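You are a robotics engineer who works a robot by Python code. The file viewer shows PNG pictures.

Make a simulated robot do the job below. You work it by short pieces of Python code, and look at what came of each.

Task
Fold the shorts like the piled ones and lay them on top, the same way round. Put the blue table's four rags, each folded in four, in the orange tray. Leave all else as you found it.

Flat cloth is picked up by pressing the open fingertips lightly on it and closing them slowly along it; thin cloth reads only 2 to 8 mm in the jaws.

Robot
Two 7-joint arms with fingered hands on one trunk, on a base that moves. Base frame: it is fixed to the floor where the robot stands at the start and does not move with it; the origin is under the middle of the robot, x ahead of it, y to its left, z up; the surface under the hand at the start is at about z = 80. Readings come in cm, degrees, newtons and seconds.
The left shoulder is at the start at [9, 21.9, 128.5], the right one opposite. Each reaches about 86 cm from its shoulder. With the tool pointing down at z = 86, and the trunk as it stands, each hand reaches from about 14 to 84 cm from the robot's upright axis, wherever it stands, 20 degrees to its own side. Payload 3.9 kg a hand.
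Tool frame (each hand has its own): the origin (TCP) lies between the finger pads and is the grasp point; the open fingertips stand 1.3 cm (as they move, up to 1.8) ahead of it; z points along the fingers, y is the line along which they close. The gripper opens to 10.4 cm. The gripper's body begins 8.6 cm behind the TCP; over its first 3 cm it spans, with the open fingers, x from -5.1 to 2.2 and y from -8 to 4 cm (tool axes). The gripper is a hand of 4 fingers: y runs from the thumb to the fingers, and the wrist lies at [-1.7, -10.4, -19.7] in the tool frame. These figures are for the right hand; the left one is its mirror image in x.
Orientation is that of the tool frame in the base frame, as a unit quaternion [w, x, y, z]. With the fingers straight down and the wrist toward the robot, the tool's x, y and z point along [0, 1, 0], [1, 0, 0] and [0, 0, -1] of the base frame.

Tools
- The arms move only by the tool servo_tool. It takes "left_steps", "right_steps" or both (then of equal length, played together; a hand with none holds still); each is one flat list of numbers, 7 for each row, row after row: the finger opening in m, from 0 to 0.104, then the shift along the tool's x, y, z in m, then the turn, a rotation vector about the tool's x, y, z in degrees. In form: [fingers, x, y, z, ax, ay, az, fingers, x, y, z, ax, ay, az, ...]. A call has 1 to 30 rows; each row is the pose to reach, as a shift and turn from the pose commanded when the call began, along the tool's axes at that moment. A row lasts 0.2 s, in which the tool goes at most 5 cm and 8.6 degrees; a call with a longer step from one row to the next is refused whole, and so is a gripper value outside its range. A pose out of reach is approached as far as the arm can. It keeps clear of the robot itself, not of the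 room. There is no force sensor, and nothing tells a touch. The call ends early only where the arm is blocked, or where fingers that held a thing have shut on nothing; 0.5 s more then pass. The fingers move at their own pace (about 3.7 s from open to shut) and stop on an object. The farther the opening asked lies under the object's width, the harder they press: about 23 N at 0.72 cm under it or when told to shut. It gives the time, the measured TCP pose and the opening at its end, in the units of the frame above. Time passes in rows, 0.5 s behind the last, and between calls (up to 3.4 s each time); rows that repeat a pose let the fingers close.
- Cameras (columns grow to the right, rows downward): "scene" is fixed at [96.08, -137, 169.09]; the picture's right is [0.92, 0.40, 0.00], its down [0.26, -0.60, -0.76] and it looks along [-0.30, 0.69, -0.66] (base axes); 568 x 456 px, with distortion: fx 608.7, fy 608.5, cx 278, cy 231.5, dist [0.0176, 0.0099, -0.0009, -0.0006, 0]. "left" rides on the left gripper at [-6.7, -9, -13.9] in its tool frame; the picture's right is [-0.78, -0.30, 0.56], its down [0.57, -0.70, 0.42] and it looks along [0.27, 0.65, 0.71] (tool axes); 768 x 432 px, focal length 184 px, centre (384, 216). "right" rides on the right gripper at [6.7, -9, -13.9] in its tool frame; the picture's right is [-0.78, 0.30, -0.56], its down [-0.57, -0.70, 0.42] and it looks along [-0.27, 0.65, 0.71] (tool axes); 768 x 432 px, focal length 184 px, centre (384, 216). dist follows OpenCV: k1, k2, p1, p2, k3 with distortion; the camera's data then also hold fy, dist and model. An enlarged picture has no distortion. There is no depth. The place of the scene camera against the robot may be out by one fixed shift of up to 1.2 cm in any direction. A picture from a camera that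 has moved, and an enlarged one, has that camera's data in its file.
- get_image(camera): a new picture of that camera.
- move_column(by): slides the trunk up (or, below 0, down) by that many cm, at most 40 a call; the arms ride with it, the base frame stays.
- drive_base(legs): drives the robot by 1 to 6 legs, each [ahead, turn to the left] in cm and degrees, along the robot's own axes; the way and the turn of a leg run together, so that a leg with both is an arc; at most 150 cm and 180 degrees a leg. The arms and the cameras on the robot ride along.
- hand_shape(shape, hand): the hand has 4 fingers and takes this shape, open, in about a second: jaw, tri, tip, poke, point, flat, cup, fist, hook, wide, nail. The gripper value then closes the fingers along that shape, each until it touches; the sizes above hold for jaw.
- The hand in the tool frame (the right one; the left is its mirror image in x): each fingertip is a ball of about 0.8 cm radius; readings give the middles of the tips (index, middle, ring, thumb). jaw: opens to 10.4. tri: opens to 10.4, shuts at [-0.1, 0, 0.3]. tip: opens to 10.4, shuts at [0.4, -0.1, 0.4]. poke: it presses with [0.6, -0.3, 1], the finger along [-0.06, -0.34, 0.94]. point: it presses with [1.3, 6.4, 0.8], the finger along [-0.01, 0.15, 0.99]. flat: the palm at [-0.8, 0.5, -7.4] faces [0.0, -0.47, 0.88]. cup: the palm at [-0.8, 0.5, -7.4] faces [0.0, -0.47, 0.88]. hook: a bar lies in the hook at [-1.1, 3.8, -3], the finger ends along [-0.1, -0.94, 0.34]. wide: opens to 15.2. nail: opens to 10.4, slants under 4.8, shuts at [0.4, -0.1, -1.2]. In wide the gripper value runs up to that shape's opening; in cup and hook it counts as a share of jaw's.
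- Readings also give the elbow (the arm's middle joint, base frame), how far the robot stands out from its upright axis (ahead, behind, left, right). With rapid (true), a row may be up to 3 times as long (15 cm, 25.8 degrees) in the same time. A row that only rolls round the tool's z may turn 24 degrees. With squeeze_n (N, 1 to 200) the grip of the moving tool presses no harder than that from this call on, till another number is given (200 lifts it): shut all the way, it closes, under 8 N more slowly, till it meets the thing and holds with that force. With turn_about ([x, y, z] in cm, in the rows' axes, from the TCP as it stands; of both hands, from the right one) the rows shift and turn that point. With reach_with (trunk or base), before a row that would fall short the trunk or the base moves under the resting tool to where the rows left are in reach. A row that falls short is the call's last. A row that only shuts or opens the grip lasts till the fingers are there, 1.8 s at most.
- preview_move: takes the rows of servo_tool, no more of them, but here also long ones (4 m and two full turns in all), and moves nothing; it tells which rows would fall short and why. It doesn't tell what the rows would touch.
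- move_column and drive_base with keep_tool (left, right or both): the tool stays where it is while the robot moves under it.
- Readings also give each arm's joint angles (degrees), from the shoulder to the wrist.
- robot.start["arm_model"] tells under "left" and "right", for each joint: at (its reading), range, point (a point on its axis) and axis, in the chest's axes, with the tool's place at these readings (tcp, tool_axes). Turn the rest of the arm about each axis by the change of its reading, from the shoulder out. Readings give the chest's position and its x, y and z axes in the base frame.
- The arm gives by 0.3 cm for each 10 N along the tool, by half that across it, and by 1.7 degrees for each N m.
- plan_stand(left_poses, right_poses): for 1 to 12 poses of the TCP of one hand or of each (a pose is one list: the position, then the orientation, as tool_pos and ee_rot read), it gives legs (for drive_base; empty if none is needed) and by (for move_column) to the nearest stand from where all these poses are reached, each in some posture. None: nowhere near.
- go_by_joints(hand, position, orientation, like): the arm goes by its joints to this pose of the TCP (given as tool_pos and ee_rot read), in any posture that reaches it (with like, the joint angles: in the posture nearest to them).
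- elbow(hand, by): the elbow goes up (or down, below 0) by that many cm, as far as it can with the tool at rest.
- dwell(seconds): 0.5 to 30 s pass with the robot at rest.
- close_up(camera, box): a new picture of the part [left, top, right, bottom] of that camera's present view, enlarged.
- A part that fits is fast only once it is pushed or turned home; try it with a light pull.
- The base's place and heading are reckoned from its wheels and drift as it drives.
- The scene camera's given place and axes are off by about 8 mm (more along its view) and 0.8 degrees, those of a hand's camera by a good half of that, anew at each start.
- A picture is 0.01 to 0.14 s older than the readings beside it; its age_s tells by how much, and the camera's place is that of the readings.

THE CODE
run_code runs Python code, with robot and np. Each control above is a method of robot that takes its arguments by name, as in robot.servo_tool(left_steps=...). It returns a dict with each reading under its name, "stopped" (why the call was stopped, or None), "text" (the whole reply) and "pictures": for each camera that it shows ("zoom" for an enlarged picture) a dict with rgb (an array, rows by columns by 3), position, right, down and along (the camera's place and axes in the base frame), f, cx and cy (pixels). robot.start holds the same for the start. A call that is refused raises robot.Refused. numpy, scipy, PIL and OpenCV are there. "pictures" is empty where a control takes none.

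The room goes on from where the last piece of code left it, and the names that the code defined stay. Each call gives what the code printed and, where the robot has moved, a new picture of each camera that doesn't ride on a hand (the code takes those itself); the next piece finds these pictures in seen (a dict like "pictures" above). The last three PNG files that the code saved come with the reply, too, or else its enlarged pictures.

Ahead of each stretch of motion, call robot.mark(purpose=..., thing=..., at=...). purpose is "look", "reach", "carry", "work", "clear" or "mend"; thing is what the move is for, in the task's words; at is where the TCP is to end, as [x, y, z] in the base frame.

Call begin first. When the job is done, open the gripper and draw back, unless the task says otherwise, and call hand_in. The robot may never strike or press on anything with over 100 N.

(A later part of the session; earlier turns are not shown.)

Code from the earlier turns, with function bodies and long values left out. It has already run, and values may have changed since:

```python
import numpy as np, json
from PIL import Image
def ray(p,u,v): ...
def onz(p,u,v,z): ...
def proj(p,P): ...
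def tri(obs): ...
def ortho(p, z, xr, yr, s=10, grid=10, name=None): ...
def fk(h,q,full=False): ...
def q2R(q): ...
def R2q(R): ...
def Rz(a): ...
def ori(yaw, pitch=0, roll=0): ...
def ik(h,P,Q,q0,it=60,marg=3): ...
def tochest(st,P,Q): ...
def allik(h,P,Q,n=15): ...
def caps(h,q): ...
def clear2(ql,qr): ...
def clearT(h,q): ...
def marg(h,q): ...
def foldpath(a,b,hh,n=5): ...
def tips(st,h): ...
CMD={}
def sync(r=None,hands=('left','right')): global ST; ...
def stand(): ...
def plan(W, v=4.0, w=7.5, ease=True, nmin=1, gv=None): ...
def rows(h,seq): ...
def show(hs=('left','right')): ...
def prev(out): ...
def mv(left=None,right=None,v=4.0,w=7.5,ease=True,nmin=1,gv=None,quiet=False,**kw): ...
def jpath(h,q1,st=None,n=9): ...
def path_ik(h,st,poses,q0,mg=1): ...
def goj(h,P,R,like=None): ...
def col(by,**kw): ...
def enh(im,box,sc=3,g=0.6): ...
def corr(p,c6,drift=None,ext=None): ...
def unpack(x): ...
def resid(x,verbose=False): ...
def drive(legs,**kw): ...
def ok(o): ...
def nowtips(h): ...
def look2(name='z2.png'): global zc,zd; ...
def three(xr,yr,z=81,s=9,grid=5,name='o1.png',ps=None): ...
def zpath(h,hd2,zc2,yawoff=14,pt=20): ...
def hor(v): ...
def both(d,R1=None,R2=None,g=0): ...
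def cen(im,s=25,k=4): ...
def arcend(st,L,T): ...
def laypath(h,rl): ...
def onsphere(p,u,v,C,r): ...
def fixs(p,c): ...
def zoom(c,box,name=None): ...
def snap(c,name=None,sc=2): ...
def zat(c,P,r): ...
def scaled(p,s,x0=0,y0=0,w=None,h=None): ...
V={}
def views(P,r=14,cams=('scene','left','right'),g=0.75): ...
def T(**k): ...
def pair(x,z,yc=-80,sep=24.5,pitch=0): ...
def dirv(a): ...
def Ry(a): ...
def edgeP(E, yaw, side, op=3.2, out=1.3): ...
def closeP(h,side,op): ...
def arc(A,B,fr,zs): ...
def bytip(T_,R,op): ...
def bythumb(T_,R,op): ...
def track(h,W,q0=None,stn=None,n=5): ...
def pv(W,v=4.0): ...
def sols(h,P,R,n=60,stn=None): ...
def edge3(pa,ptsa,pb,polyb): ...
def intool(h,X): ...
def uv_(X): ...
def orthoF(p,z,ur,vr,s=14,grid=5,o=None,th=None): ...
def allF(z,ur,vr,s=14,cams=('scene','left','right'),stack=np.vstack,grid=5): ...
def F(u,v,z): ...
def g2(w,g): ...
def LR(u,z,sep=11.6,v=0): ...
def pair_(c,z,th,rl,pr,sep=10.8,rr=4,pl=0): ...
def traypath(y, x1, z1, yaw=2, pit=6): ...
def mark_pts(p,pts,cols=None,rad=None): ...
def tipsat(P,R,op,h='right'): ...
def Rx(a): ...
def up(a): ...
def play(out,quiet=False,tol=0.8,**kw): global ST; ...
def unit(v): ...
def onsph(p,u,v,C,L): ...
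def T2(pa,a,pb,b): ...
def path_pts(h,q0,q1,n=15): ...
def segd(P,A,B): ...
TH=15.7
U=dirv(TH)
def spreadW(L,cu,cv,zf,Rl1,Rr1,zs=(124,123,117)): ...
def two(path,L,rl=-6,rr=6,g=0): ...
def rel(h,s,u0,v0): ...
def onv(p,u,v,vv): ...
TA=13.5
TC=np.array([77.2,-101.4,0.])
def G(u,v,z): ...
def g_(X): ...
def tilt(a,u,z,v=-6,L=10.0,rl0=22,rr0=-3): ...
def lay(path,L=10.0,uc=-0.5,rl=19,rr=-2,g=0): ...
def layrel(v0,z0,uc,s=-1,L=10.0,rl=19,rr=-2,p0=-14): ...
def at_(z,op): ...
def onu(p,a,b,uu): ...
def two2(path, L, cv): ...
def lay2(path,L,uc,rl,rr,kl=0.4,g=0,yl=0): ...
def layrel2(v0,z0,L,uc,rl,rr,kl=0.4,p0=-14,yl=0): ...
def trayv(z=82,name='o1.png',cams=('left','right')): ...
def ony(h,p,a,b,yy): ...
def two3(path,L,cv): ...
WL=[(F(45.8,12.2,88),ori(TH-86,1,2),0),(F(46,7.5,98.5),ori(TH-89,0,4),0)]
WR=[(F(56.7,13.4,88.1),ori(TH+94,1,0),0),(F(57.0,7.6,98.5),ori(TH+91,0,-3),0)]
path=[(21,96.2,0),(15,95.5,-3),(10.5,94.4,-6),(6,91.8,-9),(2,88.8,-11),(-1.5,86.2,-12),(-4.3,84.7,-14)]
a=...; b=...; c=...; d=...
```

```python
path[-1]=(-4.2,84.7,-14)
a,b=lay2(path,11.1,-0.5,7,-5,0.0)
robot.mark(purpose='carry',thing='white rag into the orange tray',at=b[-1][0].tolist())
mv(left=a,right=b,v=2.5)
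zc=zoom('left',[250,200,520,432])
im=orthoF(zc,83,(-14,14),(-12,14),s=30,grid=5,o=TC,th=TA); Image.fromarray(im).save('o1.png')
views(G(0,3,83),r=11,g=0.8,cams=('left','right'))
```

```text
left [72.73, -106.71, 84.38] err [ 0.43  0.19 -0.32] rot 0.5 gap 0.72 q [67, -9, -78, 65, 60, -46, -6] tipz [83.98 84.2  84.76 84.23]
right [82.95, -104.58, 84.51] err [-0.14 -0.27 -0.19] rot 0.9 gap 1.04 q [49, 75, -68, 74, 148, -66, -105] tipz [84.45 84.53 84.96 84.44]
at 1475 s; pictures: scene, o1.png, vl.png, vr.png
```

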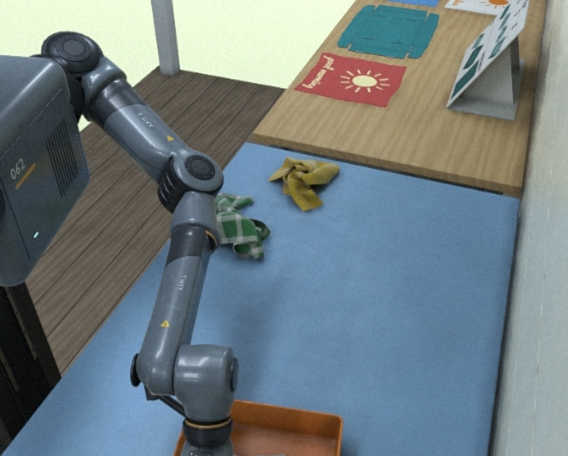

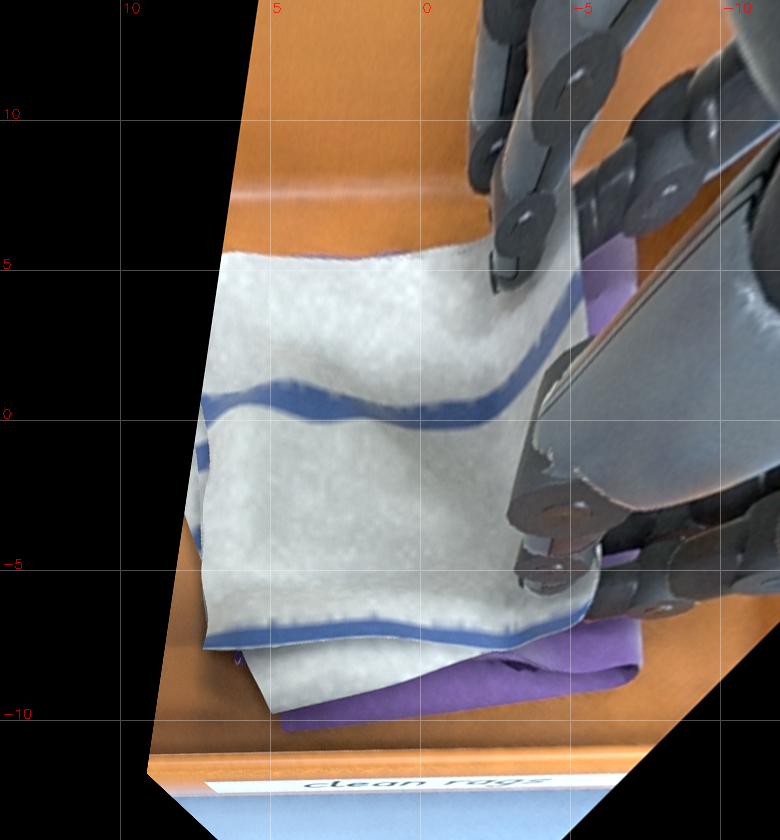

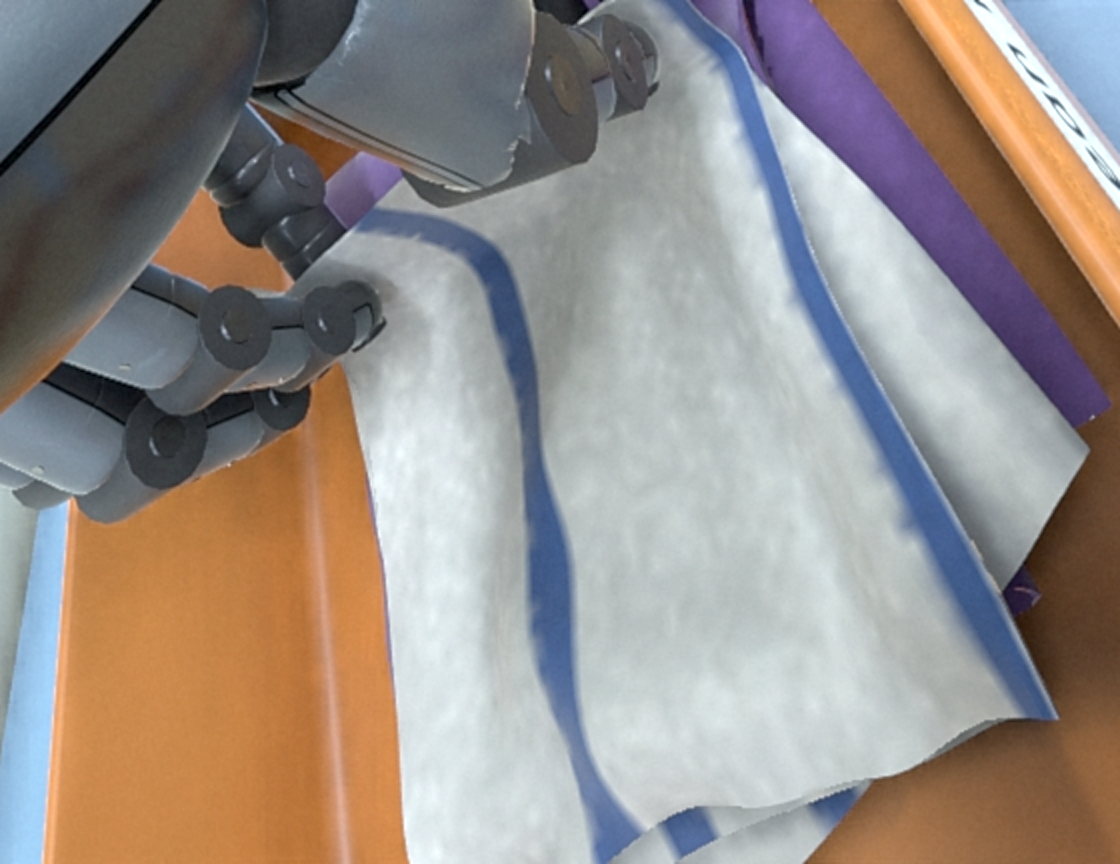

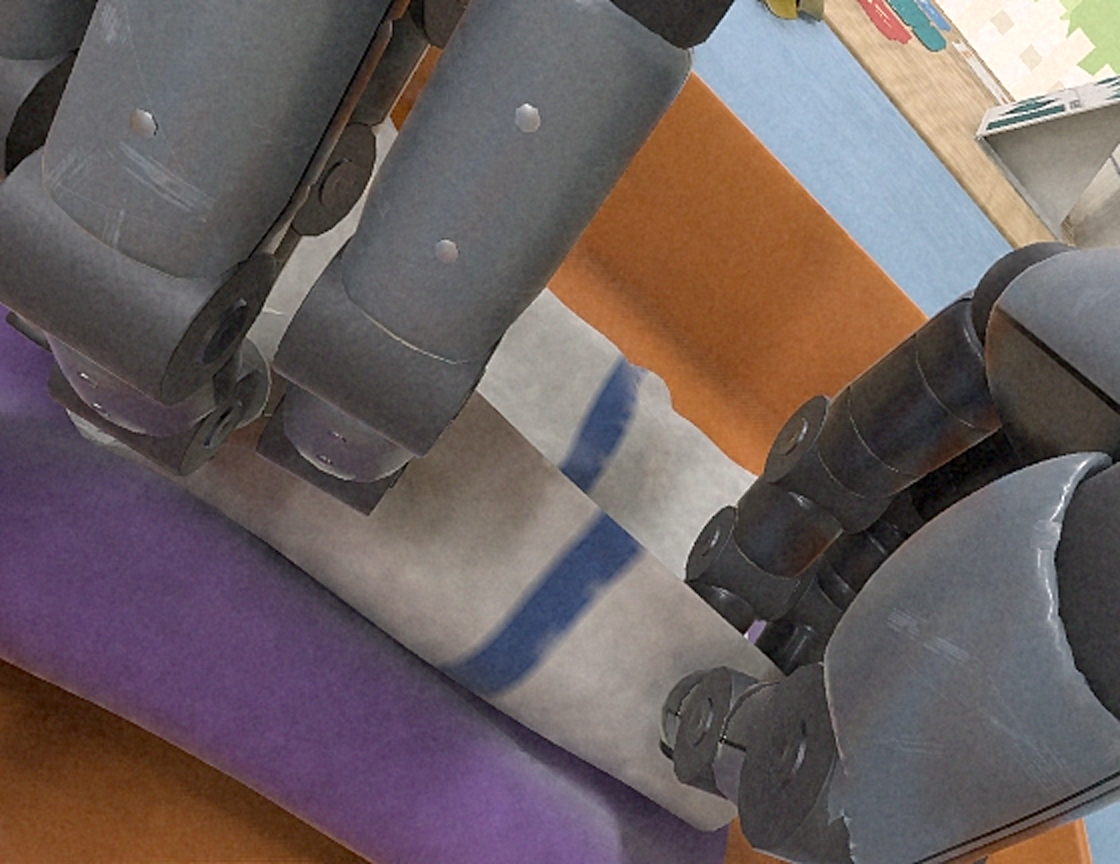

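```python
c,d=layrel2(-4.2,84.7,11.1,-0.5,7,-5,0.0)
c=[(p+up(0.35),ori(TA-90,pp,7),g) for (p,R,g),pp in zip(c,(1,4,7))]
robot.mark(purpose='clear',thing='white rag',at=G(5,-4,99).tolist())
mv(left=c,right=d,v=1.5,quiet=True)
WL=[(G(-6.2,-6.5,91),ori(TA-88,5,8),2.6),(G(-6,5,99),ori(TA-78,0,6),3)]
WR=[(G(5.0,-7.5,91),ori(TA+88,0,-3),2.6),(G(6,-7,101),ori(TA+70,0,5),3)]
mv(left=WL,right=WR)
trayv(83)
views(G(0,1,83),r=11,g=0.8,cams=('left','right'))
```

```text
left [70.39, -97.96, 98.72] err [ 0.19 -0.02 -0.28] rot 0.1 gap 2.84 q [93, 21, -86, 103, 67, -44, 29] tipz [98.26 98.39 98.96 98.5 ]
right [84.76, -106.91, 100.87] err [ 0.09 -0.1  -0.13] rot 0.4 gap 3.04 q [67, 91, -70, 90, 135, -68, -61] tipz [100.52 100.38 100.65 100.68]
at 1478 s; pictures: scene, o1.png, vl.png, vr.png
```

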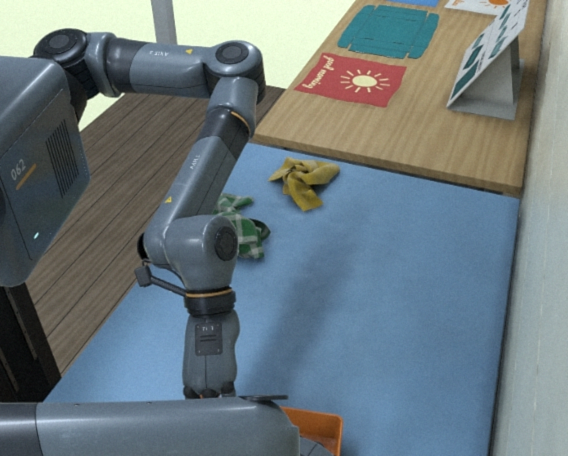

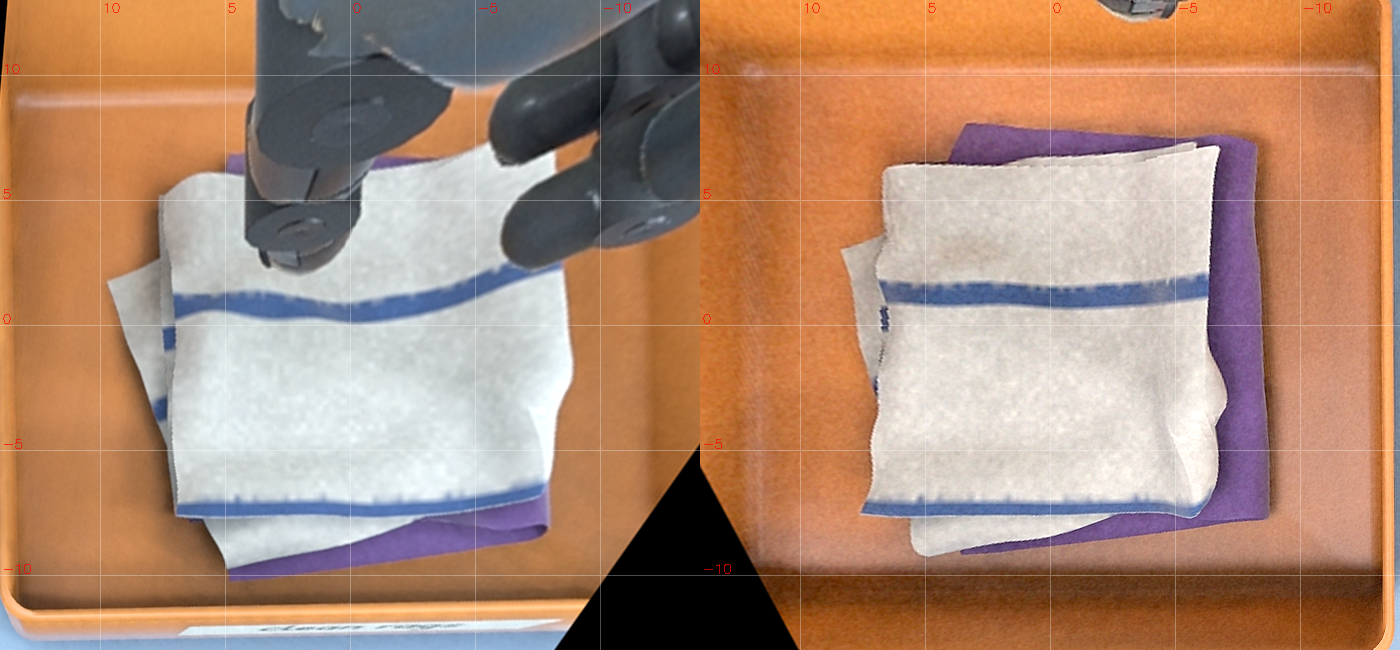

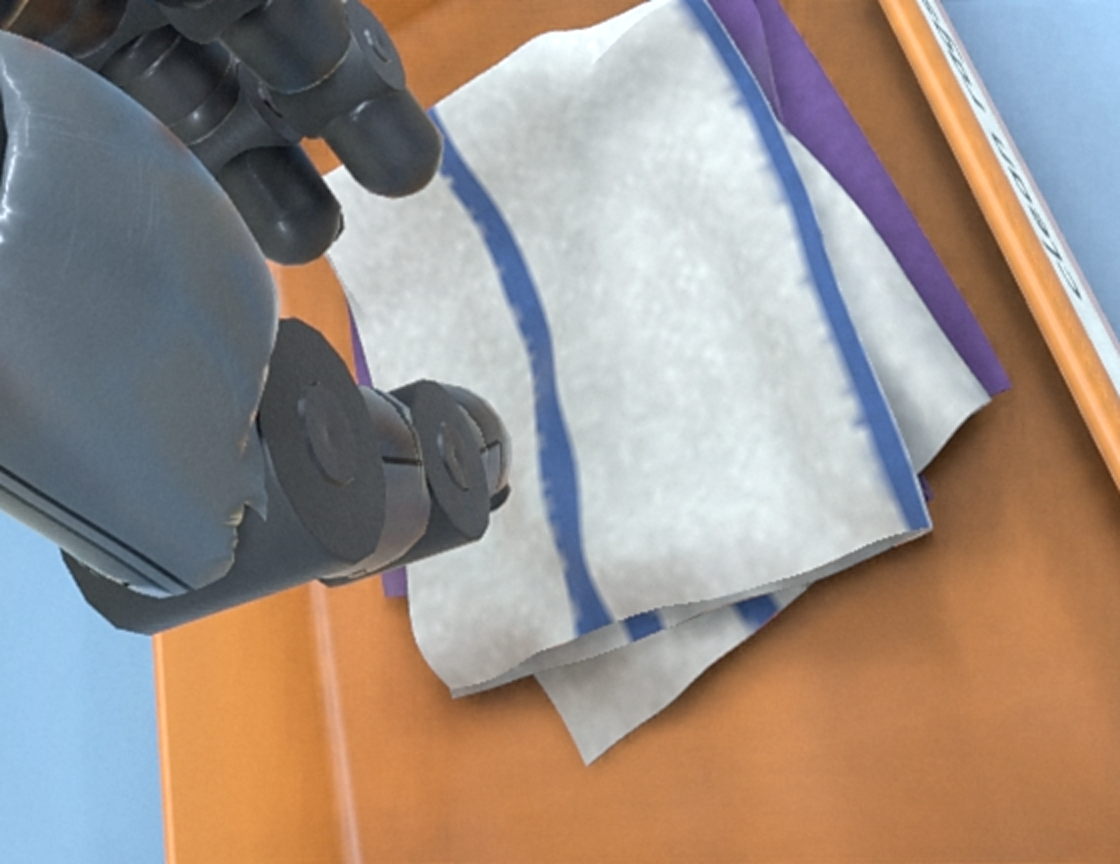

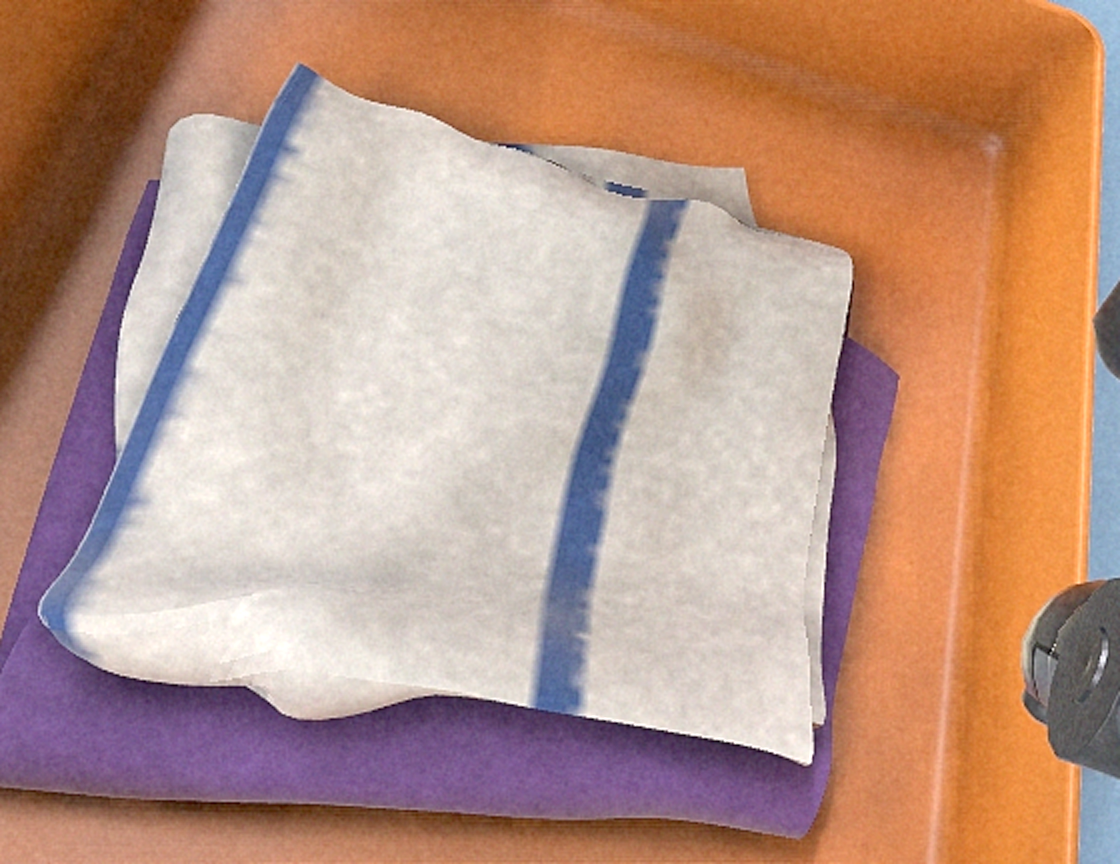

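```python
WL=[(F(44,5,100),ori(TH-78,3,4),3.2),(F(45,34,96),ori(TH-78,5,0),3.2)]
track('left',WL); r=pv({'left':WL})
```

```text
left [ 63. -69. 100.] [ 72  79 -75 139  86 -39  -3] 0.0
left [ 56. -41.  96.] [ 47 105 -60 112 143 -55 -78] 0.0
every row is in reach
left fingertips at the last pose, as now bent (base frame): [[56.8, -43.5, 95.7], [58.5, -42.6, 95.7], [60.2, -41.5, 96.1], [55.4, -38.9, 95.5]]
at 1478 s; pictures: scene
```

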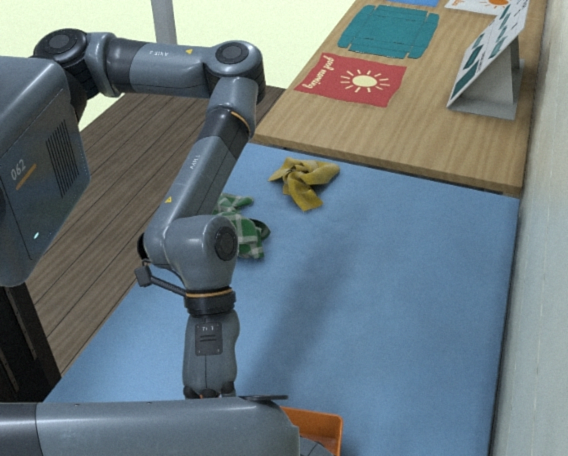

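```python
WL=[(F(47,5,99),ori(TH-78,3,3),3.2),(F(45,33,95),ori(TH-78,5,0),3.2)]
robot.mark(purpose='reach',thing='green rag corner',at=F(41,26,82).tolist())
mv(left=WL)
views(F(34,33,81.5),r=13,g=0.8,cams=('scene',))
zc=zat('left',F(34,33,81.5),13); V['l']=scaled(zc,1.5); a_=V['l']['rgb'].astype(float); Image.fromarray((255*(a_/np.percentile(a_,99.7)).clip(0,1)**0.8).astype(np.uint8)).save('vl.png')
```

```text
left [56.73, -41.91, 94.97] err [ 0.14  0.04 -0.03] rot 0.5 gap 3.04 q [61, 104, -76, 113, 143, -52, -78] tipz [94.81 94.8  95.17 94.56]
at 1482 s; pictures: scene, vs.png, vl.png
```

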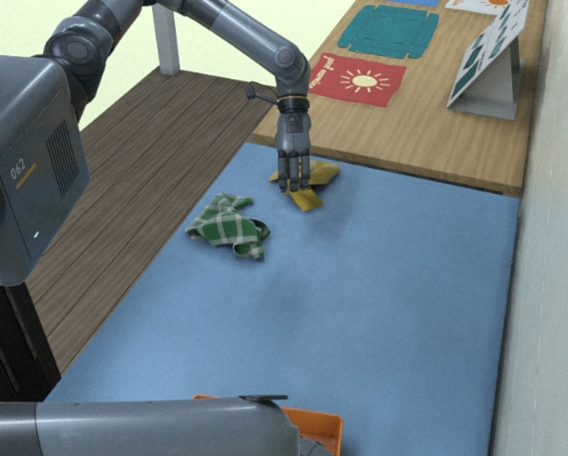

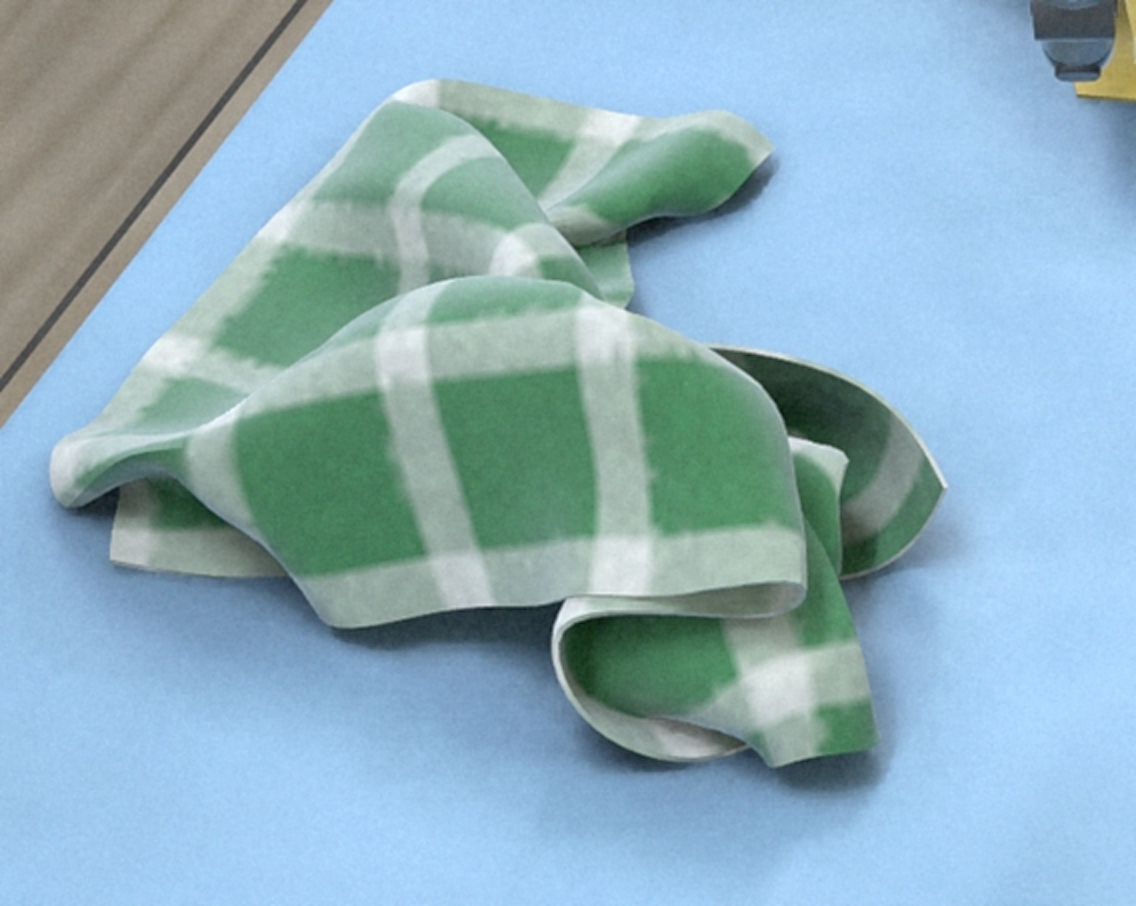

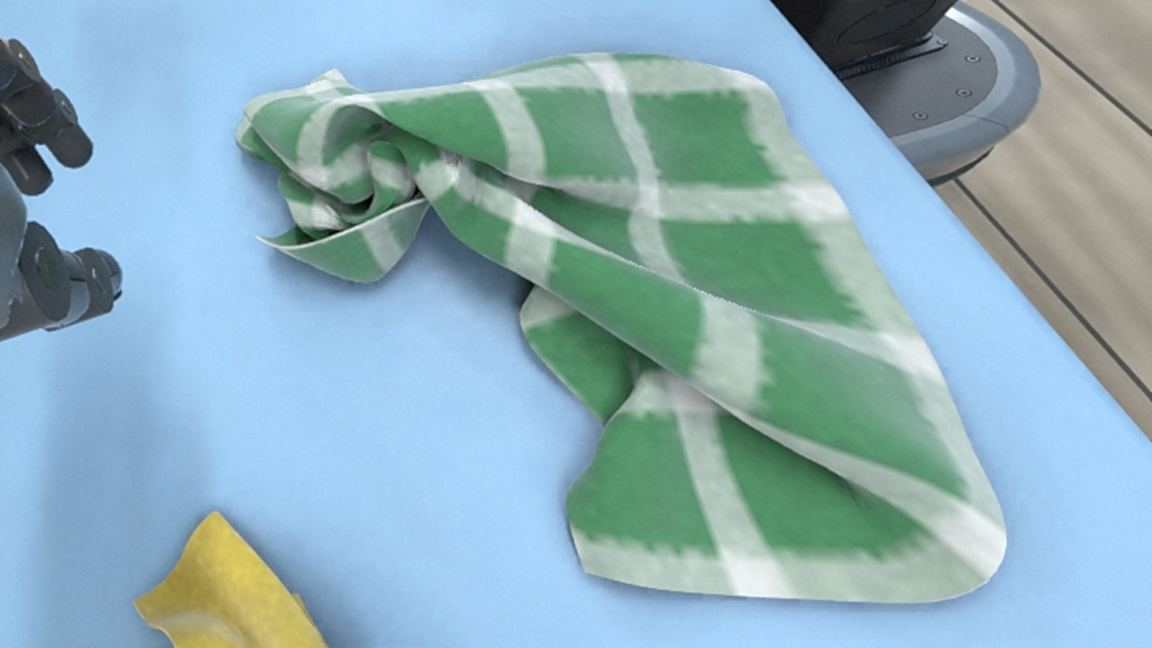

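```python
X=T(s=(946,487),l=(257,237)); print(uv_(X))
views(X-U*1.5,r=6,g=0.8,cams=('scene','left'))
```

```text
[ 54.4 -44.7  82.6] [0.14 0.14]
[42.1 30.9 82.6]
at 1482 s; pictures: vs.png, vl.png
```

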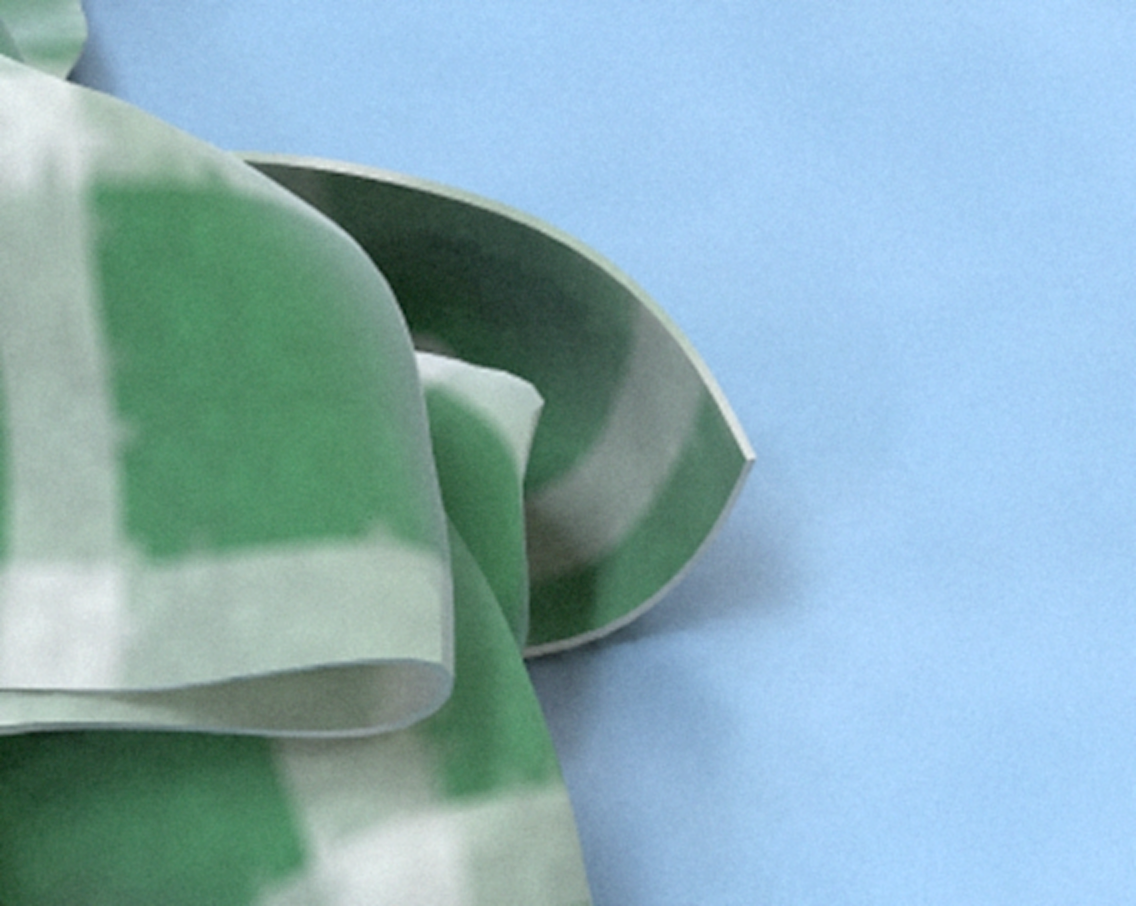

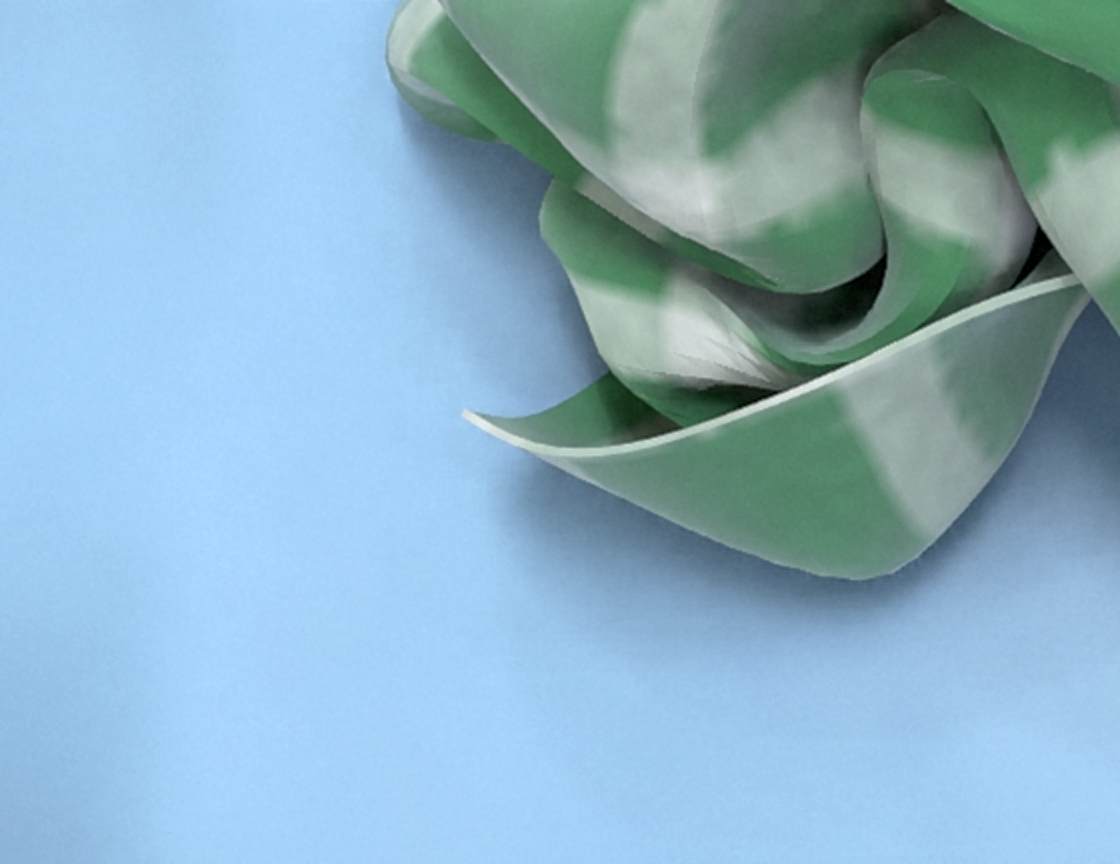

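```python
print('tip',uv_(T(s=(752,459),l=(464,413))))
top_l=[(464,413),(520,442),(580,453),(660,441),(760,403),(860,365),(960,315),(1070,280)]
for X,e in edge3(V['s'],[(712,385),(660,315),(600,260),(520,215),(420,180),(300,158)],V['l'],top_l): print('top',uv_(X),round(e,2))
for X,e in edge3(V['s'],[(725,520),(680,575),(620,625),(560,648)],V['l'],[(464,413),(500,418),(550,410),(610,373)]): print('side',uv_(X),round(e,2))
print('bundle',uv_(T(s=(542,403),l=(665,345))), uv_(T(s=(542,403),l=(600,350))),uv_(T(s=(526,640),l=(542,220))))
Image.fromarray(np.hstack([orthoF(V[c],82.3,(35,46),(25,37),s=50,grid=1) for c in 'sl'])).save('o1.png')
```

```text
[ 54.4 -44.8  82.6] [0.14 0.14]
tip [42.1 30.9 82.6]
top [41.8 31.2 83.4] 0.0
top [41.2 31.9 83.6] 0.0
top [40.5 32.3 83.9] 0.0
top [39.7 32.6 84.1] 0.0
top [38.7 32.7 84.4] 0.01
top [37.5 32.6 84.6] 0.01
side [42.  30.7 82. ] 0.0
side [41.5 30.6 81.3] 0.0
side [41.  30.4 80.8] 0.0
side [40.4 30.2 80.6] 0.0
[ 51.9 -45.3  82.9] [0.5 0.5]
[ 52.4 -45.3  83.1] [0.13 0.13]
[ 53.3 -47.7  82.2] [0.14 0.14]
bundle [39.6 31.1 82.9] [40.  30.9 83.1] [40.2 28.4 82.2]
at 1482 s; pictures: o1.png
```

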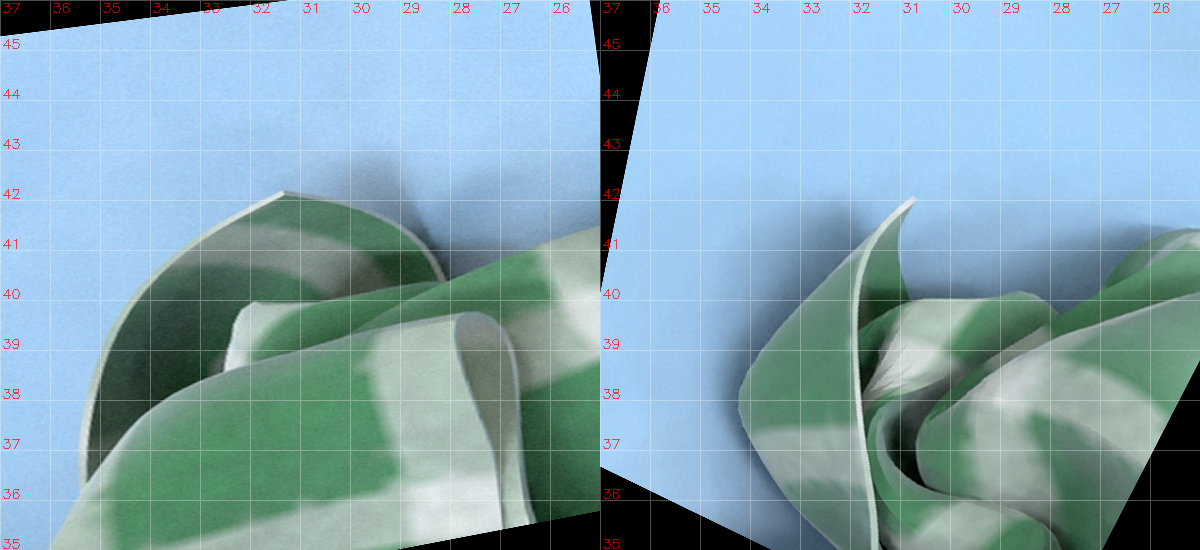

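```python
Rp=ori(TH+60,-8,0)
WR=[(F(50,-10,102),ori(TH+64,-2,3),3.2),(F(44,20,96),ori(TH+62,-6,0),3.0),bythumb(F(40.9,31.1,86.5),Rp,3.0)]
WL=[(F(52,35,99),ori(TH-65,2,-18),3.2),(F(57,34,102),ori(TH-52,0,-32),3.2),(F(60,32,103),ori(TH-45,0,-42),3.2)]
track('right',WR+[bythumb(F(40.4,31.4,82.2),Rp,3.0),(F(42,27,96),ori(TH+58,-4,-10),0),(F(47,12,113),ori(TH+50,0,-30),0),(F(52,0,124),ori(TH+42,0,-45),0)]); track('left',WL); r=pv({'left':WL,'right':WR})
```

```text
right [ 73. -82. 102.] [ 67  78 -63 126  96 -51  -1] 0.0
right [ 59. -55.  96.] [ 78  23 -79 106  59 -61  42] 0.0
right [ 54. -43.  86.] [ 80  -9 -87  68  58 -53  43] 0.0
right [ 53. -42.  82.] [ 76 -13 -91  62  56 -49  42] 0.0
right [ 55. -49.  96.] [ 87   8 -85  96  50 -66  54] 0.0
right [ 64. -62. 113.] [106  37 -82 123  59 -80  55] 0.0
right [ 72. -72. 124.] [119  55 -85 126  66 -84  43] 0.0
left [ 63. -38.  99.] [ 48  85 -48  87 133 -76 -52] 0.0
left [ 68. -38. 102.] [ 48  67 -32  69 122 -91 -31] 0.0
left [ 71. -39. 103.] [ 52  58 -27  57 118 -95 -23] 0.0
every row is in reach
left fingertips at the last pose, as now bent (base frame): [[73.1, -40.9, 103.2], [73.8, -39.6, 101.9], [74.6, -38.0, 100.8], [69.3, -37.9, 102.7]]
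right fingertips at the last pose, as now bent (base frame): [[52.9, -40.7, 85.7], [54.9, -41.2, 85.7], [56.9, -41.5, 86.1], [52.7, -45.2, 86.5]]
at 1482 s; pictures: scene
```

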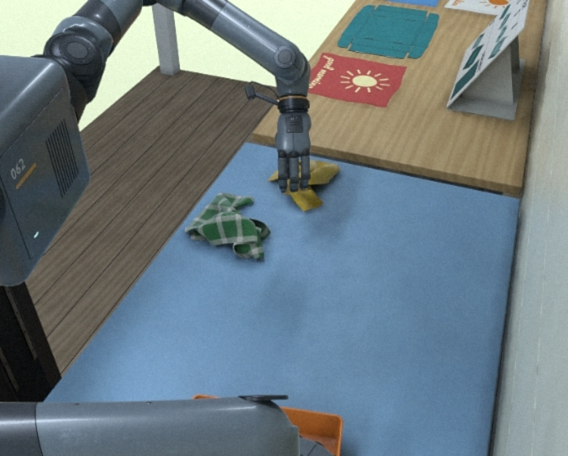

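```python
import inspect
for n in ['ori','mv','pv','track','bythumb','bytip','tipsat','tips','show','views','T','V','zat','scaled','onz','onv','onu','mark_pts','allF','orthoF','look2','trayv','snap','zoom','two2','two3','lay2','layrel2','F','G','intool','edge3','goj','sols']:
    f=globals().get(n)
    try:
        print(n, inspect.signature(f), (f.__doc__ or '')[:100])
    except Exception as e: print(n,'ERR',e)
print(WR); print(WL)
for h in CMD: print(h,uv_(CMD[h][0]),CMD[h][2])
```

```text
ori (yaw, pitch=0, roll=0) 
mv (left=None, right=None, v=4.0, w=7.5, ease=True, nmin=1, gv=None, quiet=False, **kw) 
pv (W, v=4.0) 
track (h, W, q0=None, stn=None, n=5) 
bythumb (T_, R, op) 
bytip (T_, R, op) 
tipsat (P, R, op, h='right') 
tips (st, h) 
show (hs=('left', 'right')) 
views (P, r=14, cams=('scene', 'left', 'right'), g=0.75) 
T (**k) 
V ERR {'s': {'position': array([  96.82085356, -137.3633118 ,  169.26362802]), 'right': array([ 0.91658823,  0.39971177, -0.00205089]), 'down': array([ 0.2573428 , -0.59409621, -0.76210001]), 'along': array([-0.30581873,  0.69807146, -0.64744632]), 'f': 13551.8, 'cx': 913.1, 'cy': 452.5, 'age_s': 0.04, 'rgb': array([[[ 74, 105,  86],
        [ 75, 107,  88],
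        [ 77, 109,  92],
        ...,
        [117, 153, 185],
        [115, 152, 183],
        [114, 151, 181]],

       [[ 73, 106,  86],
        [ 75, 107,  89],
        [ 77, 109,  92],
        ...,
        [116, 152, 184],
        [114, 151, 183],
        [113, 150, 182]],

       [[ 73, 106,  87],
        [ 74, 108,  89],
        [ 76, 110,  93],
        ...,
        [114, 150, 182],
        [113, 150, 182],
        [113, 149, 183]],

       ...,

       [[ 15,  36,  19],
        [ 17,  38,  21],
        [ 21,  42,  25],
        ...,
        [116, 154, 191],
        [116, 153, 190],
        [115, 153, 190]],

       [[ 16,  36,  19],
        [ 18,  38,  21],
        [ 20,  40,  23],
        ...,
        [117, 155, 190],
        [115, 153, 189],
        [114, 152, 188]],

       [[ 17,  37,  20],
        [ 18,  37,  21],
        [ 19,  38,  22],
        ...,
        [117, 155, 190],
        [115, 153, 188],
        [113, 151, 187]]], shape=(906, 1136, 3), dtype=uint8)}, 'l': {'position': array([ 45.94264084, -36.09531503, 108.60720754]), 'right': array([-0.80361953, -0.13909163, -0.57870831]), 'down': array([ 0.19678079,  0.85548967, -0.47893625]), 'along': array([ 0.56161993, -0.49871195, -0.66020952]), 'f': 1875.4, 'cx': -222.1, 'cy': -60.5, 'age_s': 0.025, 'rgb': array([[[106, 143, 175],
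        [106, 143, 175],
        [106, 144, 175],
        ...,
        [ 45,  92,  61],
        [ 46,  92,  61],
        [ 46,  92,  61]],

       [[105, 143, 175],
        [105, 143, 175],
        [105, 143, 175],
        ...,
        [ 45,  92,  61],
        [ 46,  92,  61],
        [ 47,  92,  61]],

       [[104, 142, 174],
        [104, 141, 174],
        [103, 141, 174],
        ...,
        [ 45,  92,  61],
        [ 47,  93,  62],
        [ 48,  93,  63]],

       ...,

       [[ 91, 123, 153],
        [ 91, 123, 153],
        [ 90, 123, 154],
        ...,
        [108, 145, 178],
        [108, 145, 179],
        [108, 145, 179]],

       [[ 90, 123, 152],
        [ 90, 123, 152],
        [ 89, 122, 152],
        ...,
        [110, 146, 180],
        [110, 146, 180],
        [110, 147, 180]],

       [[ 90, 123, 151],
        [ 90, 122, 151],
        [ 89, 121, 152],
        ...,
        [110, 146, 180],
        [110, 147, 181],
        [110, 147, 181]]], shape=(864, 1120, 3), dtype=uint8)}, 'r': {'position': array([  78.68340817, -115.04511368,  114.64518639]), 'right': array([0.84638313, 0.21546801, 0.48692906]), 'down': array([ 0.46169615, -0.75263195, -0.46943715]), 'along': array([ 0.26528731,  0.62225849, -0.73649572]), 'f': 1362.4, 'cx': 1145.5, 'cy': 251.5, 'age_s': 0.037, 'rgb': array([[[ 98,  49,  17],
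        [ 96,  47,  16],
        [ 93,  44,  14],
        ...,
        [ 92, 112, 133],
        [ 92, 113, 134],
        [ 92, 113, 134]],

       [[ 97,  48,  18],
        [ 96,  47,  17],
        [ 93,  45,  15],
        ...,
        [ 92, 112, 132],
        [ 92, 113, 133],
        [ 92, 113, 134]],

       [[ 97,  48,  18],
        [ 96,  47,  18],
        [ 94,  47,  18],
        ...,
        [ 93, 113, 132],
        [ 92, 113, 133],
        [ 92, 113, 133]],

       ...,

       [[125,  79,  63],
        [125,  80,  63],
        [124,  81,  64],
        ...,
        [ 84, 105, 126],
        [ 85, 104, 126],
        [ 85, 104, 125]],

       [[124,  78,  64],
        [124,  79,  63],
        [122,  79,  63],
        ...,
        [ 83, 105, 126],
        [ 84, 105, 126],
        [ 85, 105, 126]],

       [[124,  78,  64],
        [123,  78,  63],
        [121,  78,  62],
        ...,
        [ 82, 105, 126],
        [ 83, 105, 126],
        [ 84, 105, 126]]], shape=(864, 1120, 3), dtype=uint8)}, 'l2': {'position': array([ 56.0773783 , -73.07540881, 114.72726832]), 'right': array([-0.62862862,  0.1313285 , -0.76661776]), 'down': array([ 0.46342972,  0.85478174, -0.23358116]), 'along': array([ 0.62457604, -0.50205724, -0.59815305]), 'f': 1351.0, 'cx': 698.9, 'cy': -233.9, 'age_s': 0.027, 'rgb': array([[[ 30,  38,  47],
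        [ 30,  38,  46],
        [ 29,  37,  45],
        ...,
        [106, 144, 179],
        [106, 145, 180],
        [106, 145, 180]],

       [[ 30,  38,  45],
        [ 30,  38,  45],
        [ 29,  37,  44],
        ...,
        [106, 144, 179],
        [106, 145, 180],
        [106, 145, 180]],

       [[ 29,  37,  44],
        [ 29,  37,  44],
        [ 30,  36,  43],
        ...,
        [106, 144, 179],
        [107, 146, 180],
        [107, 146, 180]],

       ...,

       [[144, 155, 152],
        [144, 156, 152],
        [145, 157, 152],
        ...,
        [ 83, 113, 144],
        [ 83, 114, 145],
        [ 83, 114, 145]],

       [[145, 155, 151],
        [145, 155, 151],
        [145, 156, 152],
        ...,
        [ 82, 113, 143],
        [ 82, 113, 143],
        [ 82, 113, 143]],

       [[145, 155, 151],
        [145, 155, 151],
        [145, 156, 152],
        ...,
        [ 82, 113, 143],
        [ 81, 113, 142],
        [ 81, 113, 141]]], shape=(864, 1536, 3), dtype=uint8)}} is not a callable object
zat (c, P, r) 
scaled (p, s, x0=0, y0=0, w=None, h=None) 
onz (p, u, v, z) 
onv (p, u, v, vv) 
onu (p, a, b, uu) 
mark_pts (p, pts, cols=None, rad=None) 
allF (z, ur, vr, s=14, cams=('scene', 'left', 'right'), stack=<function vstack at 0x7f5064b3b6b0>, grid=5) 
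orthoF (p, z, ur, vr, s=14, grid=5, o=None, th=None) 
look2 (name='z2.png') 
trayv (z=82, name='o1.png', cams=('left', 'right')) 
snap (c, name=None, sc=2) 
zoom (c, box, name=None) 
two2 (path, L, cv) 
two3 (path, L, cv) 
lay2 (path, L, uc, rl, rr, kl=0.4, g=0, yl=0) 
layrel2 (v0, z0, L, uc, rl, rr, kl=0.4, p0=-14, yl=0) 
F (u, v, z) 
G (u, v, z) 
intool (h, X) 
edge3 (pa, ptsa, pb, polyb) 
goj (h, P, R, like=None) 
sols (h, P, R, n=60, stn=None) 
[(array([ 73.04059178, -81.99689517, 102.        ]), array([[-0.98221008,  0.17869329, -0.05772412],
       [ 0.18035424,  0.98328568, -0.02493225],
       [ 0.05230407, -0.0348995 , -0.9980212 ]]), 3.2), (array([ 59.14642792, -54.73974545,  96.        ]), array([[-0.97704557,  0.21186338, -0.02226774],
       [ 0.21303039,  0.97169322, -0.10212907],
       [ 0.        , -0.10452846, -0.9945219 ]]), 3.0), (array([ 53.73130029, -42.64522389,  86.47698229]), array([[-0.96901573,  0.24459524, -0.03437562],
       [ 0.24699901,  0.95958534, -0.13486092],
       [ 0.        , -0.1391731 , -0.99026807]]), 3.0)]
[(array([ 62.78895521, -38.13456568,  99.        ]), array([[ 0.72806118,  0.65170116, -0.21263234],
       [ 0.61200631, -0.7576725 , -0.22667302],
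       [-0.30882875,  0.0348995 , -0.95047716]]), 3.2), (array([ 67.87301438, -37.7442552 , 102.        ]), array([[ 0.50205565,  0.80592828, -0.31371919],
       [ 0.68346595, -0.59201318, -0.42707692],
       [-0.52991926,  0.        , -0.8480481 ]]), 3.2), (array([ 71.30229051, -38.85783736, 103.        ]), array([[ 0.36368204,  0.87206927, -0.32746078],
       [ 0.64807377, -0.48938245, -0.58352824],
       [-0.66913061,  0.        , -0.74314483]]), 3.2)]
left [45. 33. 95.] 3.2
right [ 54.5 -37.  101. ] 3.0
at 1482 s; pictures: none, as the robot has not moved
```

```python
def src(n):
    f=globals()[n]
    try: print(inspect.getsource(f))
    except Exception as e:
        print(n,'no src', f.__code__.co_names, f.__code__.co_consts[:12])
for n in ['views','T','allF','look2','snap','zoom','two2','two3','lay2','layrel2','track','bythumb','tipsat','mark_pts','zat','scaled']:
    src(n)
r=pv({'left':WL,'right':WR}); print(r['text'][:600])
```

```text
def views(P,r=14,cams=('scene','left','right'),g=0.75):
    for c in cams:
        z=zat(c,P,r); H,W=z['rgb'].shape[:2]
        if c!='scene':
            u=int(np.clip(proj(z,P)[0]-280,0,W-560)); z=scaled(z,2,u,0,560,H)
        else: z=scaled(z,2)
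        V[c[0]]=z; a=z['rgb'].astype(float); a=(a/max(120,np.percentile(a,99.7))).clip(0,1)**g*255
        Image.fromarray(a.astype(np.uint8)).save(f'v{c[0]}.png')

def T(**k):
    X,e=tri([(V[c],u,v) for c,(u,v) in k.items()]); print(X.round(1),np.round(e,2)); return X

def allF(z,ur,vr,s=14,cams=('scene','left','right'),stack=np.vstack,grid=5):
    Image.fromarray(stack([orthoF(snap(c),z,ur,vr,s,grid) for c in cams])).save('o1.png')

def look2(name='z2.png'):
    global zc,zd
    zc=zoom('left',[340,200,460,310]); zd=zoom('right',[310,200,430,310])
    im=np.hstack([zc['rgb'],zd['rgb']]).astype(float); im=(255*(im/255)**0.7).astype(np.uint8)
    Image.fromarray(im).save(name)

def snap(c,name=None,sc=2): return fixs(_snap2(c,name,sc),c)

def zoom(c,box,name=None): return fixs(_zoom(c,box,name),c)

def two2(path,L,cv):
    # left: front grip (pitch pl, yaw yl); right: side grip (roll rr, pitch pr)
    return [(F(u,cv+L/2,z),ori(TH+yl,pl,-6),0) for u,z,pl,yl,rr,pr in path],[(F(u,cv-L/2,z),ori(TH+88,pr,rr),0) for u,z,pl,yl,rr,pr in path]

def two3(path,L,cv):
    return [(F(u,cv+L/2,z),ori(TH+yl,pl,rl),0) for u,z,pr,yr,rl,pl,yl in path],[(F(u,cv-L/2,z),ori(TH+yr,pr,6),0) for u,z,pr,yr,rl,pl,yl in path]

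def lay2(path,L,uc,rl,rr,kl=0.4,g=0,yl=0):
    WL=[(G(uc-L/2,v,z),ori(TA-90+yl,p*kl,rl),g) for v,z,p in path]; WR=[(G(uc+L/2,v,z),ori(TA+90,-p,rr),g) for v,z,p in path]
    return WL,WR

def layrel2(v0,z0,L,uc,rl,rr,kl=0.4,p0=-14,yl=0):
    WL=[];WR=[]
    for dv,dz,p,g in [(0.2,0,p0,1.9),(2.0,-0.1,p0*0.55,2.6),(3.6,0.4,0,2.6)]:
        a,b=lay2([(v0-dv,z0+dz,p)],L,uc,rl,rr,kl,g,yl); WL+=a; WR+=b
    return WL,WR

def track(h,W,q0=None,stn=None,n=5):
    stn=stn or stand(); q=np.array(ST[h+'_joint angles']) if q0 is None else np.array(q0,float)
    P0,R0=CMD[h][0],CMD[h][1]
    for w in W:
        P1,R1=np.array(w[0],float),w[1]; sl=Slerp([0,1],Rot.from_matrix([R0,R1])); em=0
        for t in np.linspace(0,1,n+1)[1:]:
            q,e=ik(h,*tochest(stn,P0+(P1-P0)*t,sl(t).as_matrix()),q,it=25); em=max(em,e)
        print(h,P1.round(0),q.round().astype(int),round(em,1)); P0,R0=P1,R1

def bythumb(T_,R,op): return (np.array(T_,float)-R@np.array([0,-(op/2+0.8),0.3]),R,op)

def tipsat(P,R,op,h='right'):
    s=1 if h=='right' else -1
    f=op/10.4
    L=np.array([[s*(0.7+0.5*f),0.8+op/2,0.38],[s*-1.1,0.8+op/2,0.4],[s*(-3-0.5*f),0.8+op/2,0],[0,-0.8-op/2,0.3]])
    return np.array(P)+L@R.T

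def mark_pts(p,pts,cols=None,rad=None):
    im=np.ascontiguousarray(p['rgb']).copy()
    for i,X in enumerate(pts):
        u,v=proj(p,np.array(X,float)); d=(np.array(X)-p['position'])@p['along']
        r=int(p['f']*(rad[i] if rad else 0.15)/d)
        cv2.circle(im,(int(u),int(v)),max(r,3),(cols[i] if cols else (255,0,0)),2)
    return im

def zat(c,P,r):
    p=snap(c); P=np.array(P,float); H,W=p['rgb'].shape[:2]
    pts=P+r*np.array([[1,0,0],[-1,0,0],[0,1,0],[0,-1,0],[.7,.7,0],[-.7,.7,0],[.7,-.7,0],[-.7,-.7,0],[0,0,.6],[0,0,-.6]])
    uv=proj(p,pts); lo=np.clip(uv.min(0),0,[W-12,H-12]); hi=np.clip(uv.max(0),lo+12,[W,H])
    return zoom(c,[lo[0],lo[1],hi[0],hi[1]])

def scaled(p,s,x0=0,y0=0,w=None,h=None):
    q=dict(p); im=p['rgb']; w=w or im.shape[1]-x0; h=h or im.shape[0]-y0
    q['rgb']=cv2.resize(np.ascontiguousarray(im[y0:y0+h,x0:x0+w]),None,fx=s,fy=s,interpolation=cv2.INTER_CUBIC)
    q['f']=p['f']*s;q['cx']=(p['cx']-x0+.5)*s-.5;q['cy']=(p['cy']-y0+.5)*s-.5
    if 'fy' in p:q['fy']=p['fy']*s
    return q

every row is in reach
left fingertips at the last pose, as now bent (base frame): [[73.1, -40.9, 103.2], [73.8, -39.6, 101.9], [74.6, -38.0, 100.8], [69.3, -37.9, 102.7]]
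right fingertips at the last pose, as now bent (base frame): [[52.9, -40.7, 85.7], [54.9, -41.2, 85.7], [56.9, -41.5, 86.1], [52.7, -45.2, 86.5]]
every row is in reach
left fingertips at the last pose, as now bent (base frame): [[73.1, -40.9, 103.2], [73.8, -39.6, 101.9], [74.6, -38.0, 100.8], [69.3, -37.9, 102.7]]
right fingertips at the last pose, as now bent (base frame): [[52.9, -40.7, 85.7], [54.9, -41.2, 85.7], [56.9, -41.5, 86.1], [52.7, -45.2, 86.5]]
at 1482 s; pictures: scene
```

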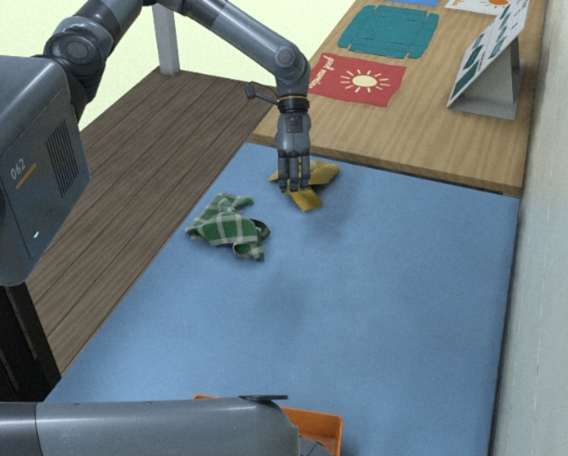

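```python
views(F(38,29,82),r=11)
pts=[F(42.1,30.9,82.6),F(41.2,31.9,83.6),F(38.7,32.7,84.4),F(40.4,30.2,80.6)]
for c in 'slr':
    Image.fromarray(mark_pts(V[c],pts)).save(f'v{c}.png')
```

```text
at 1482 s; pictures: vs.png, vl.png, vr.png
```

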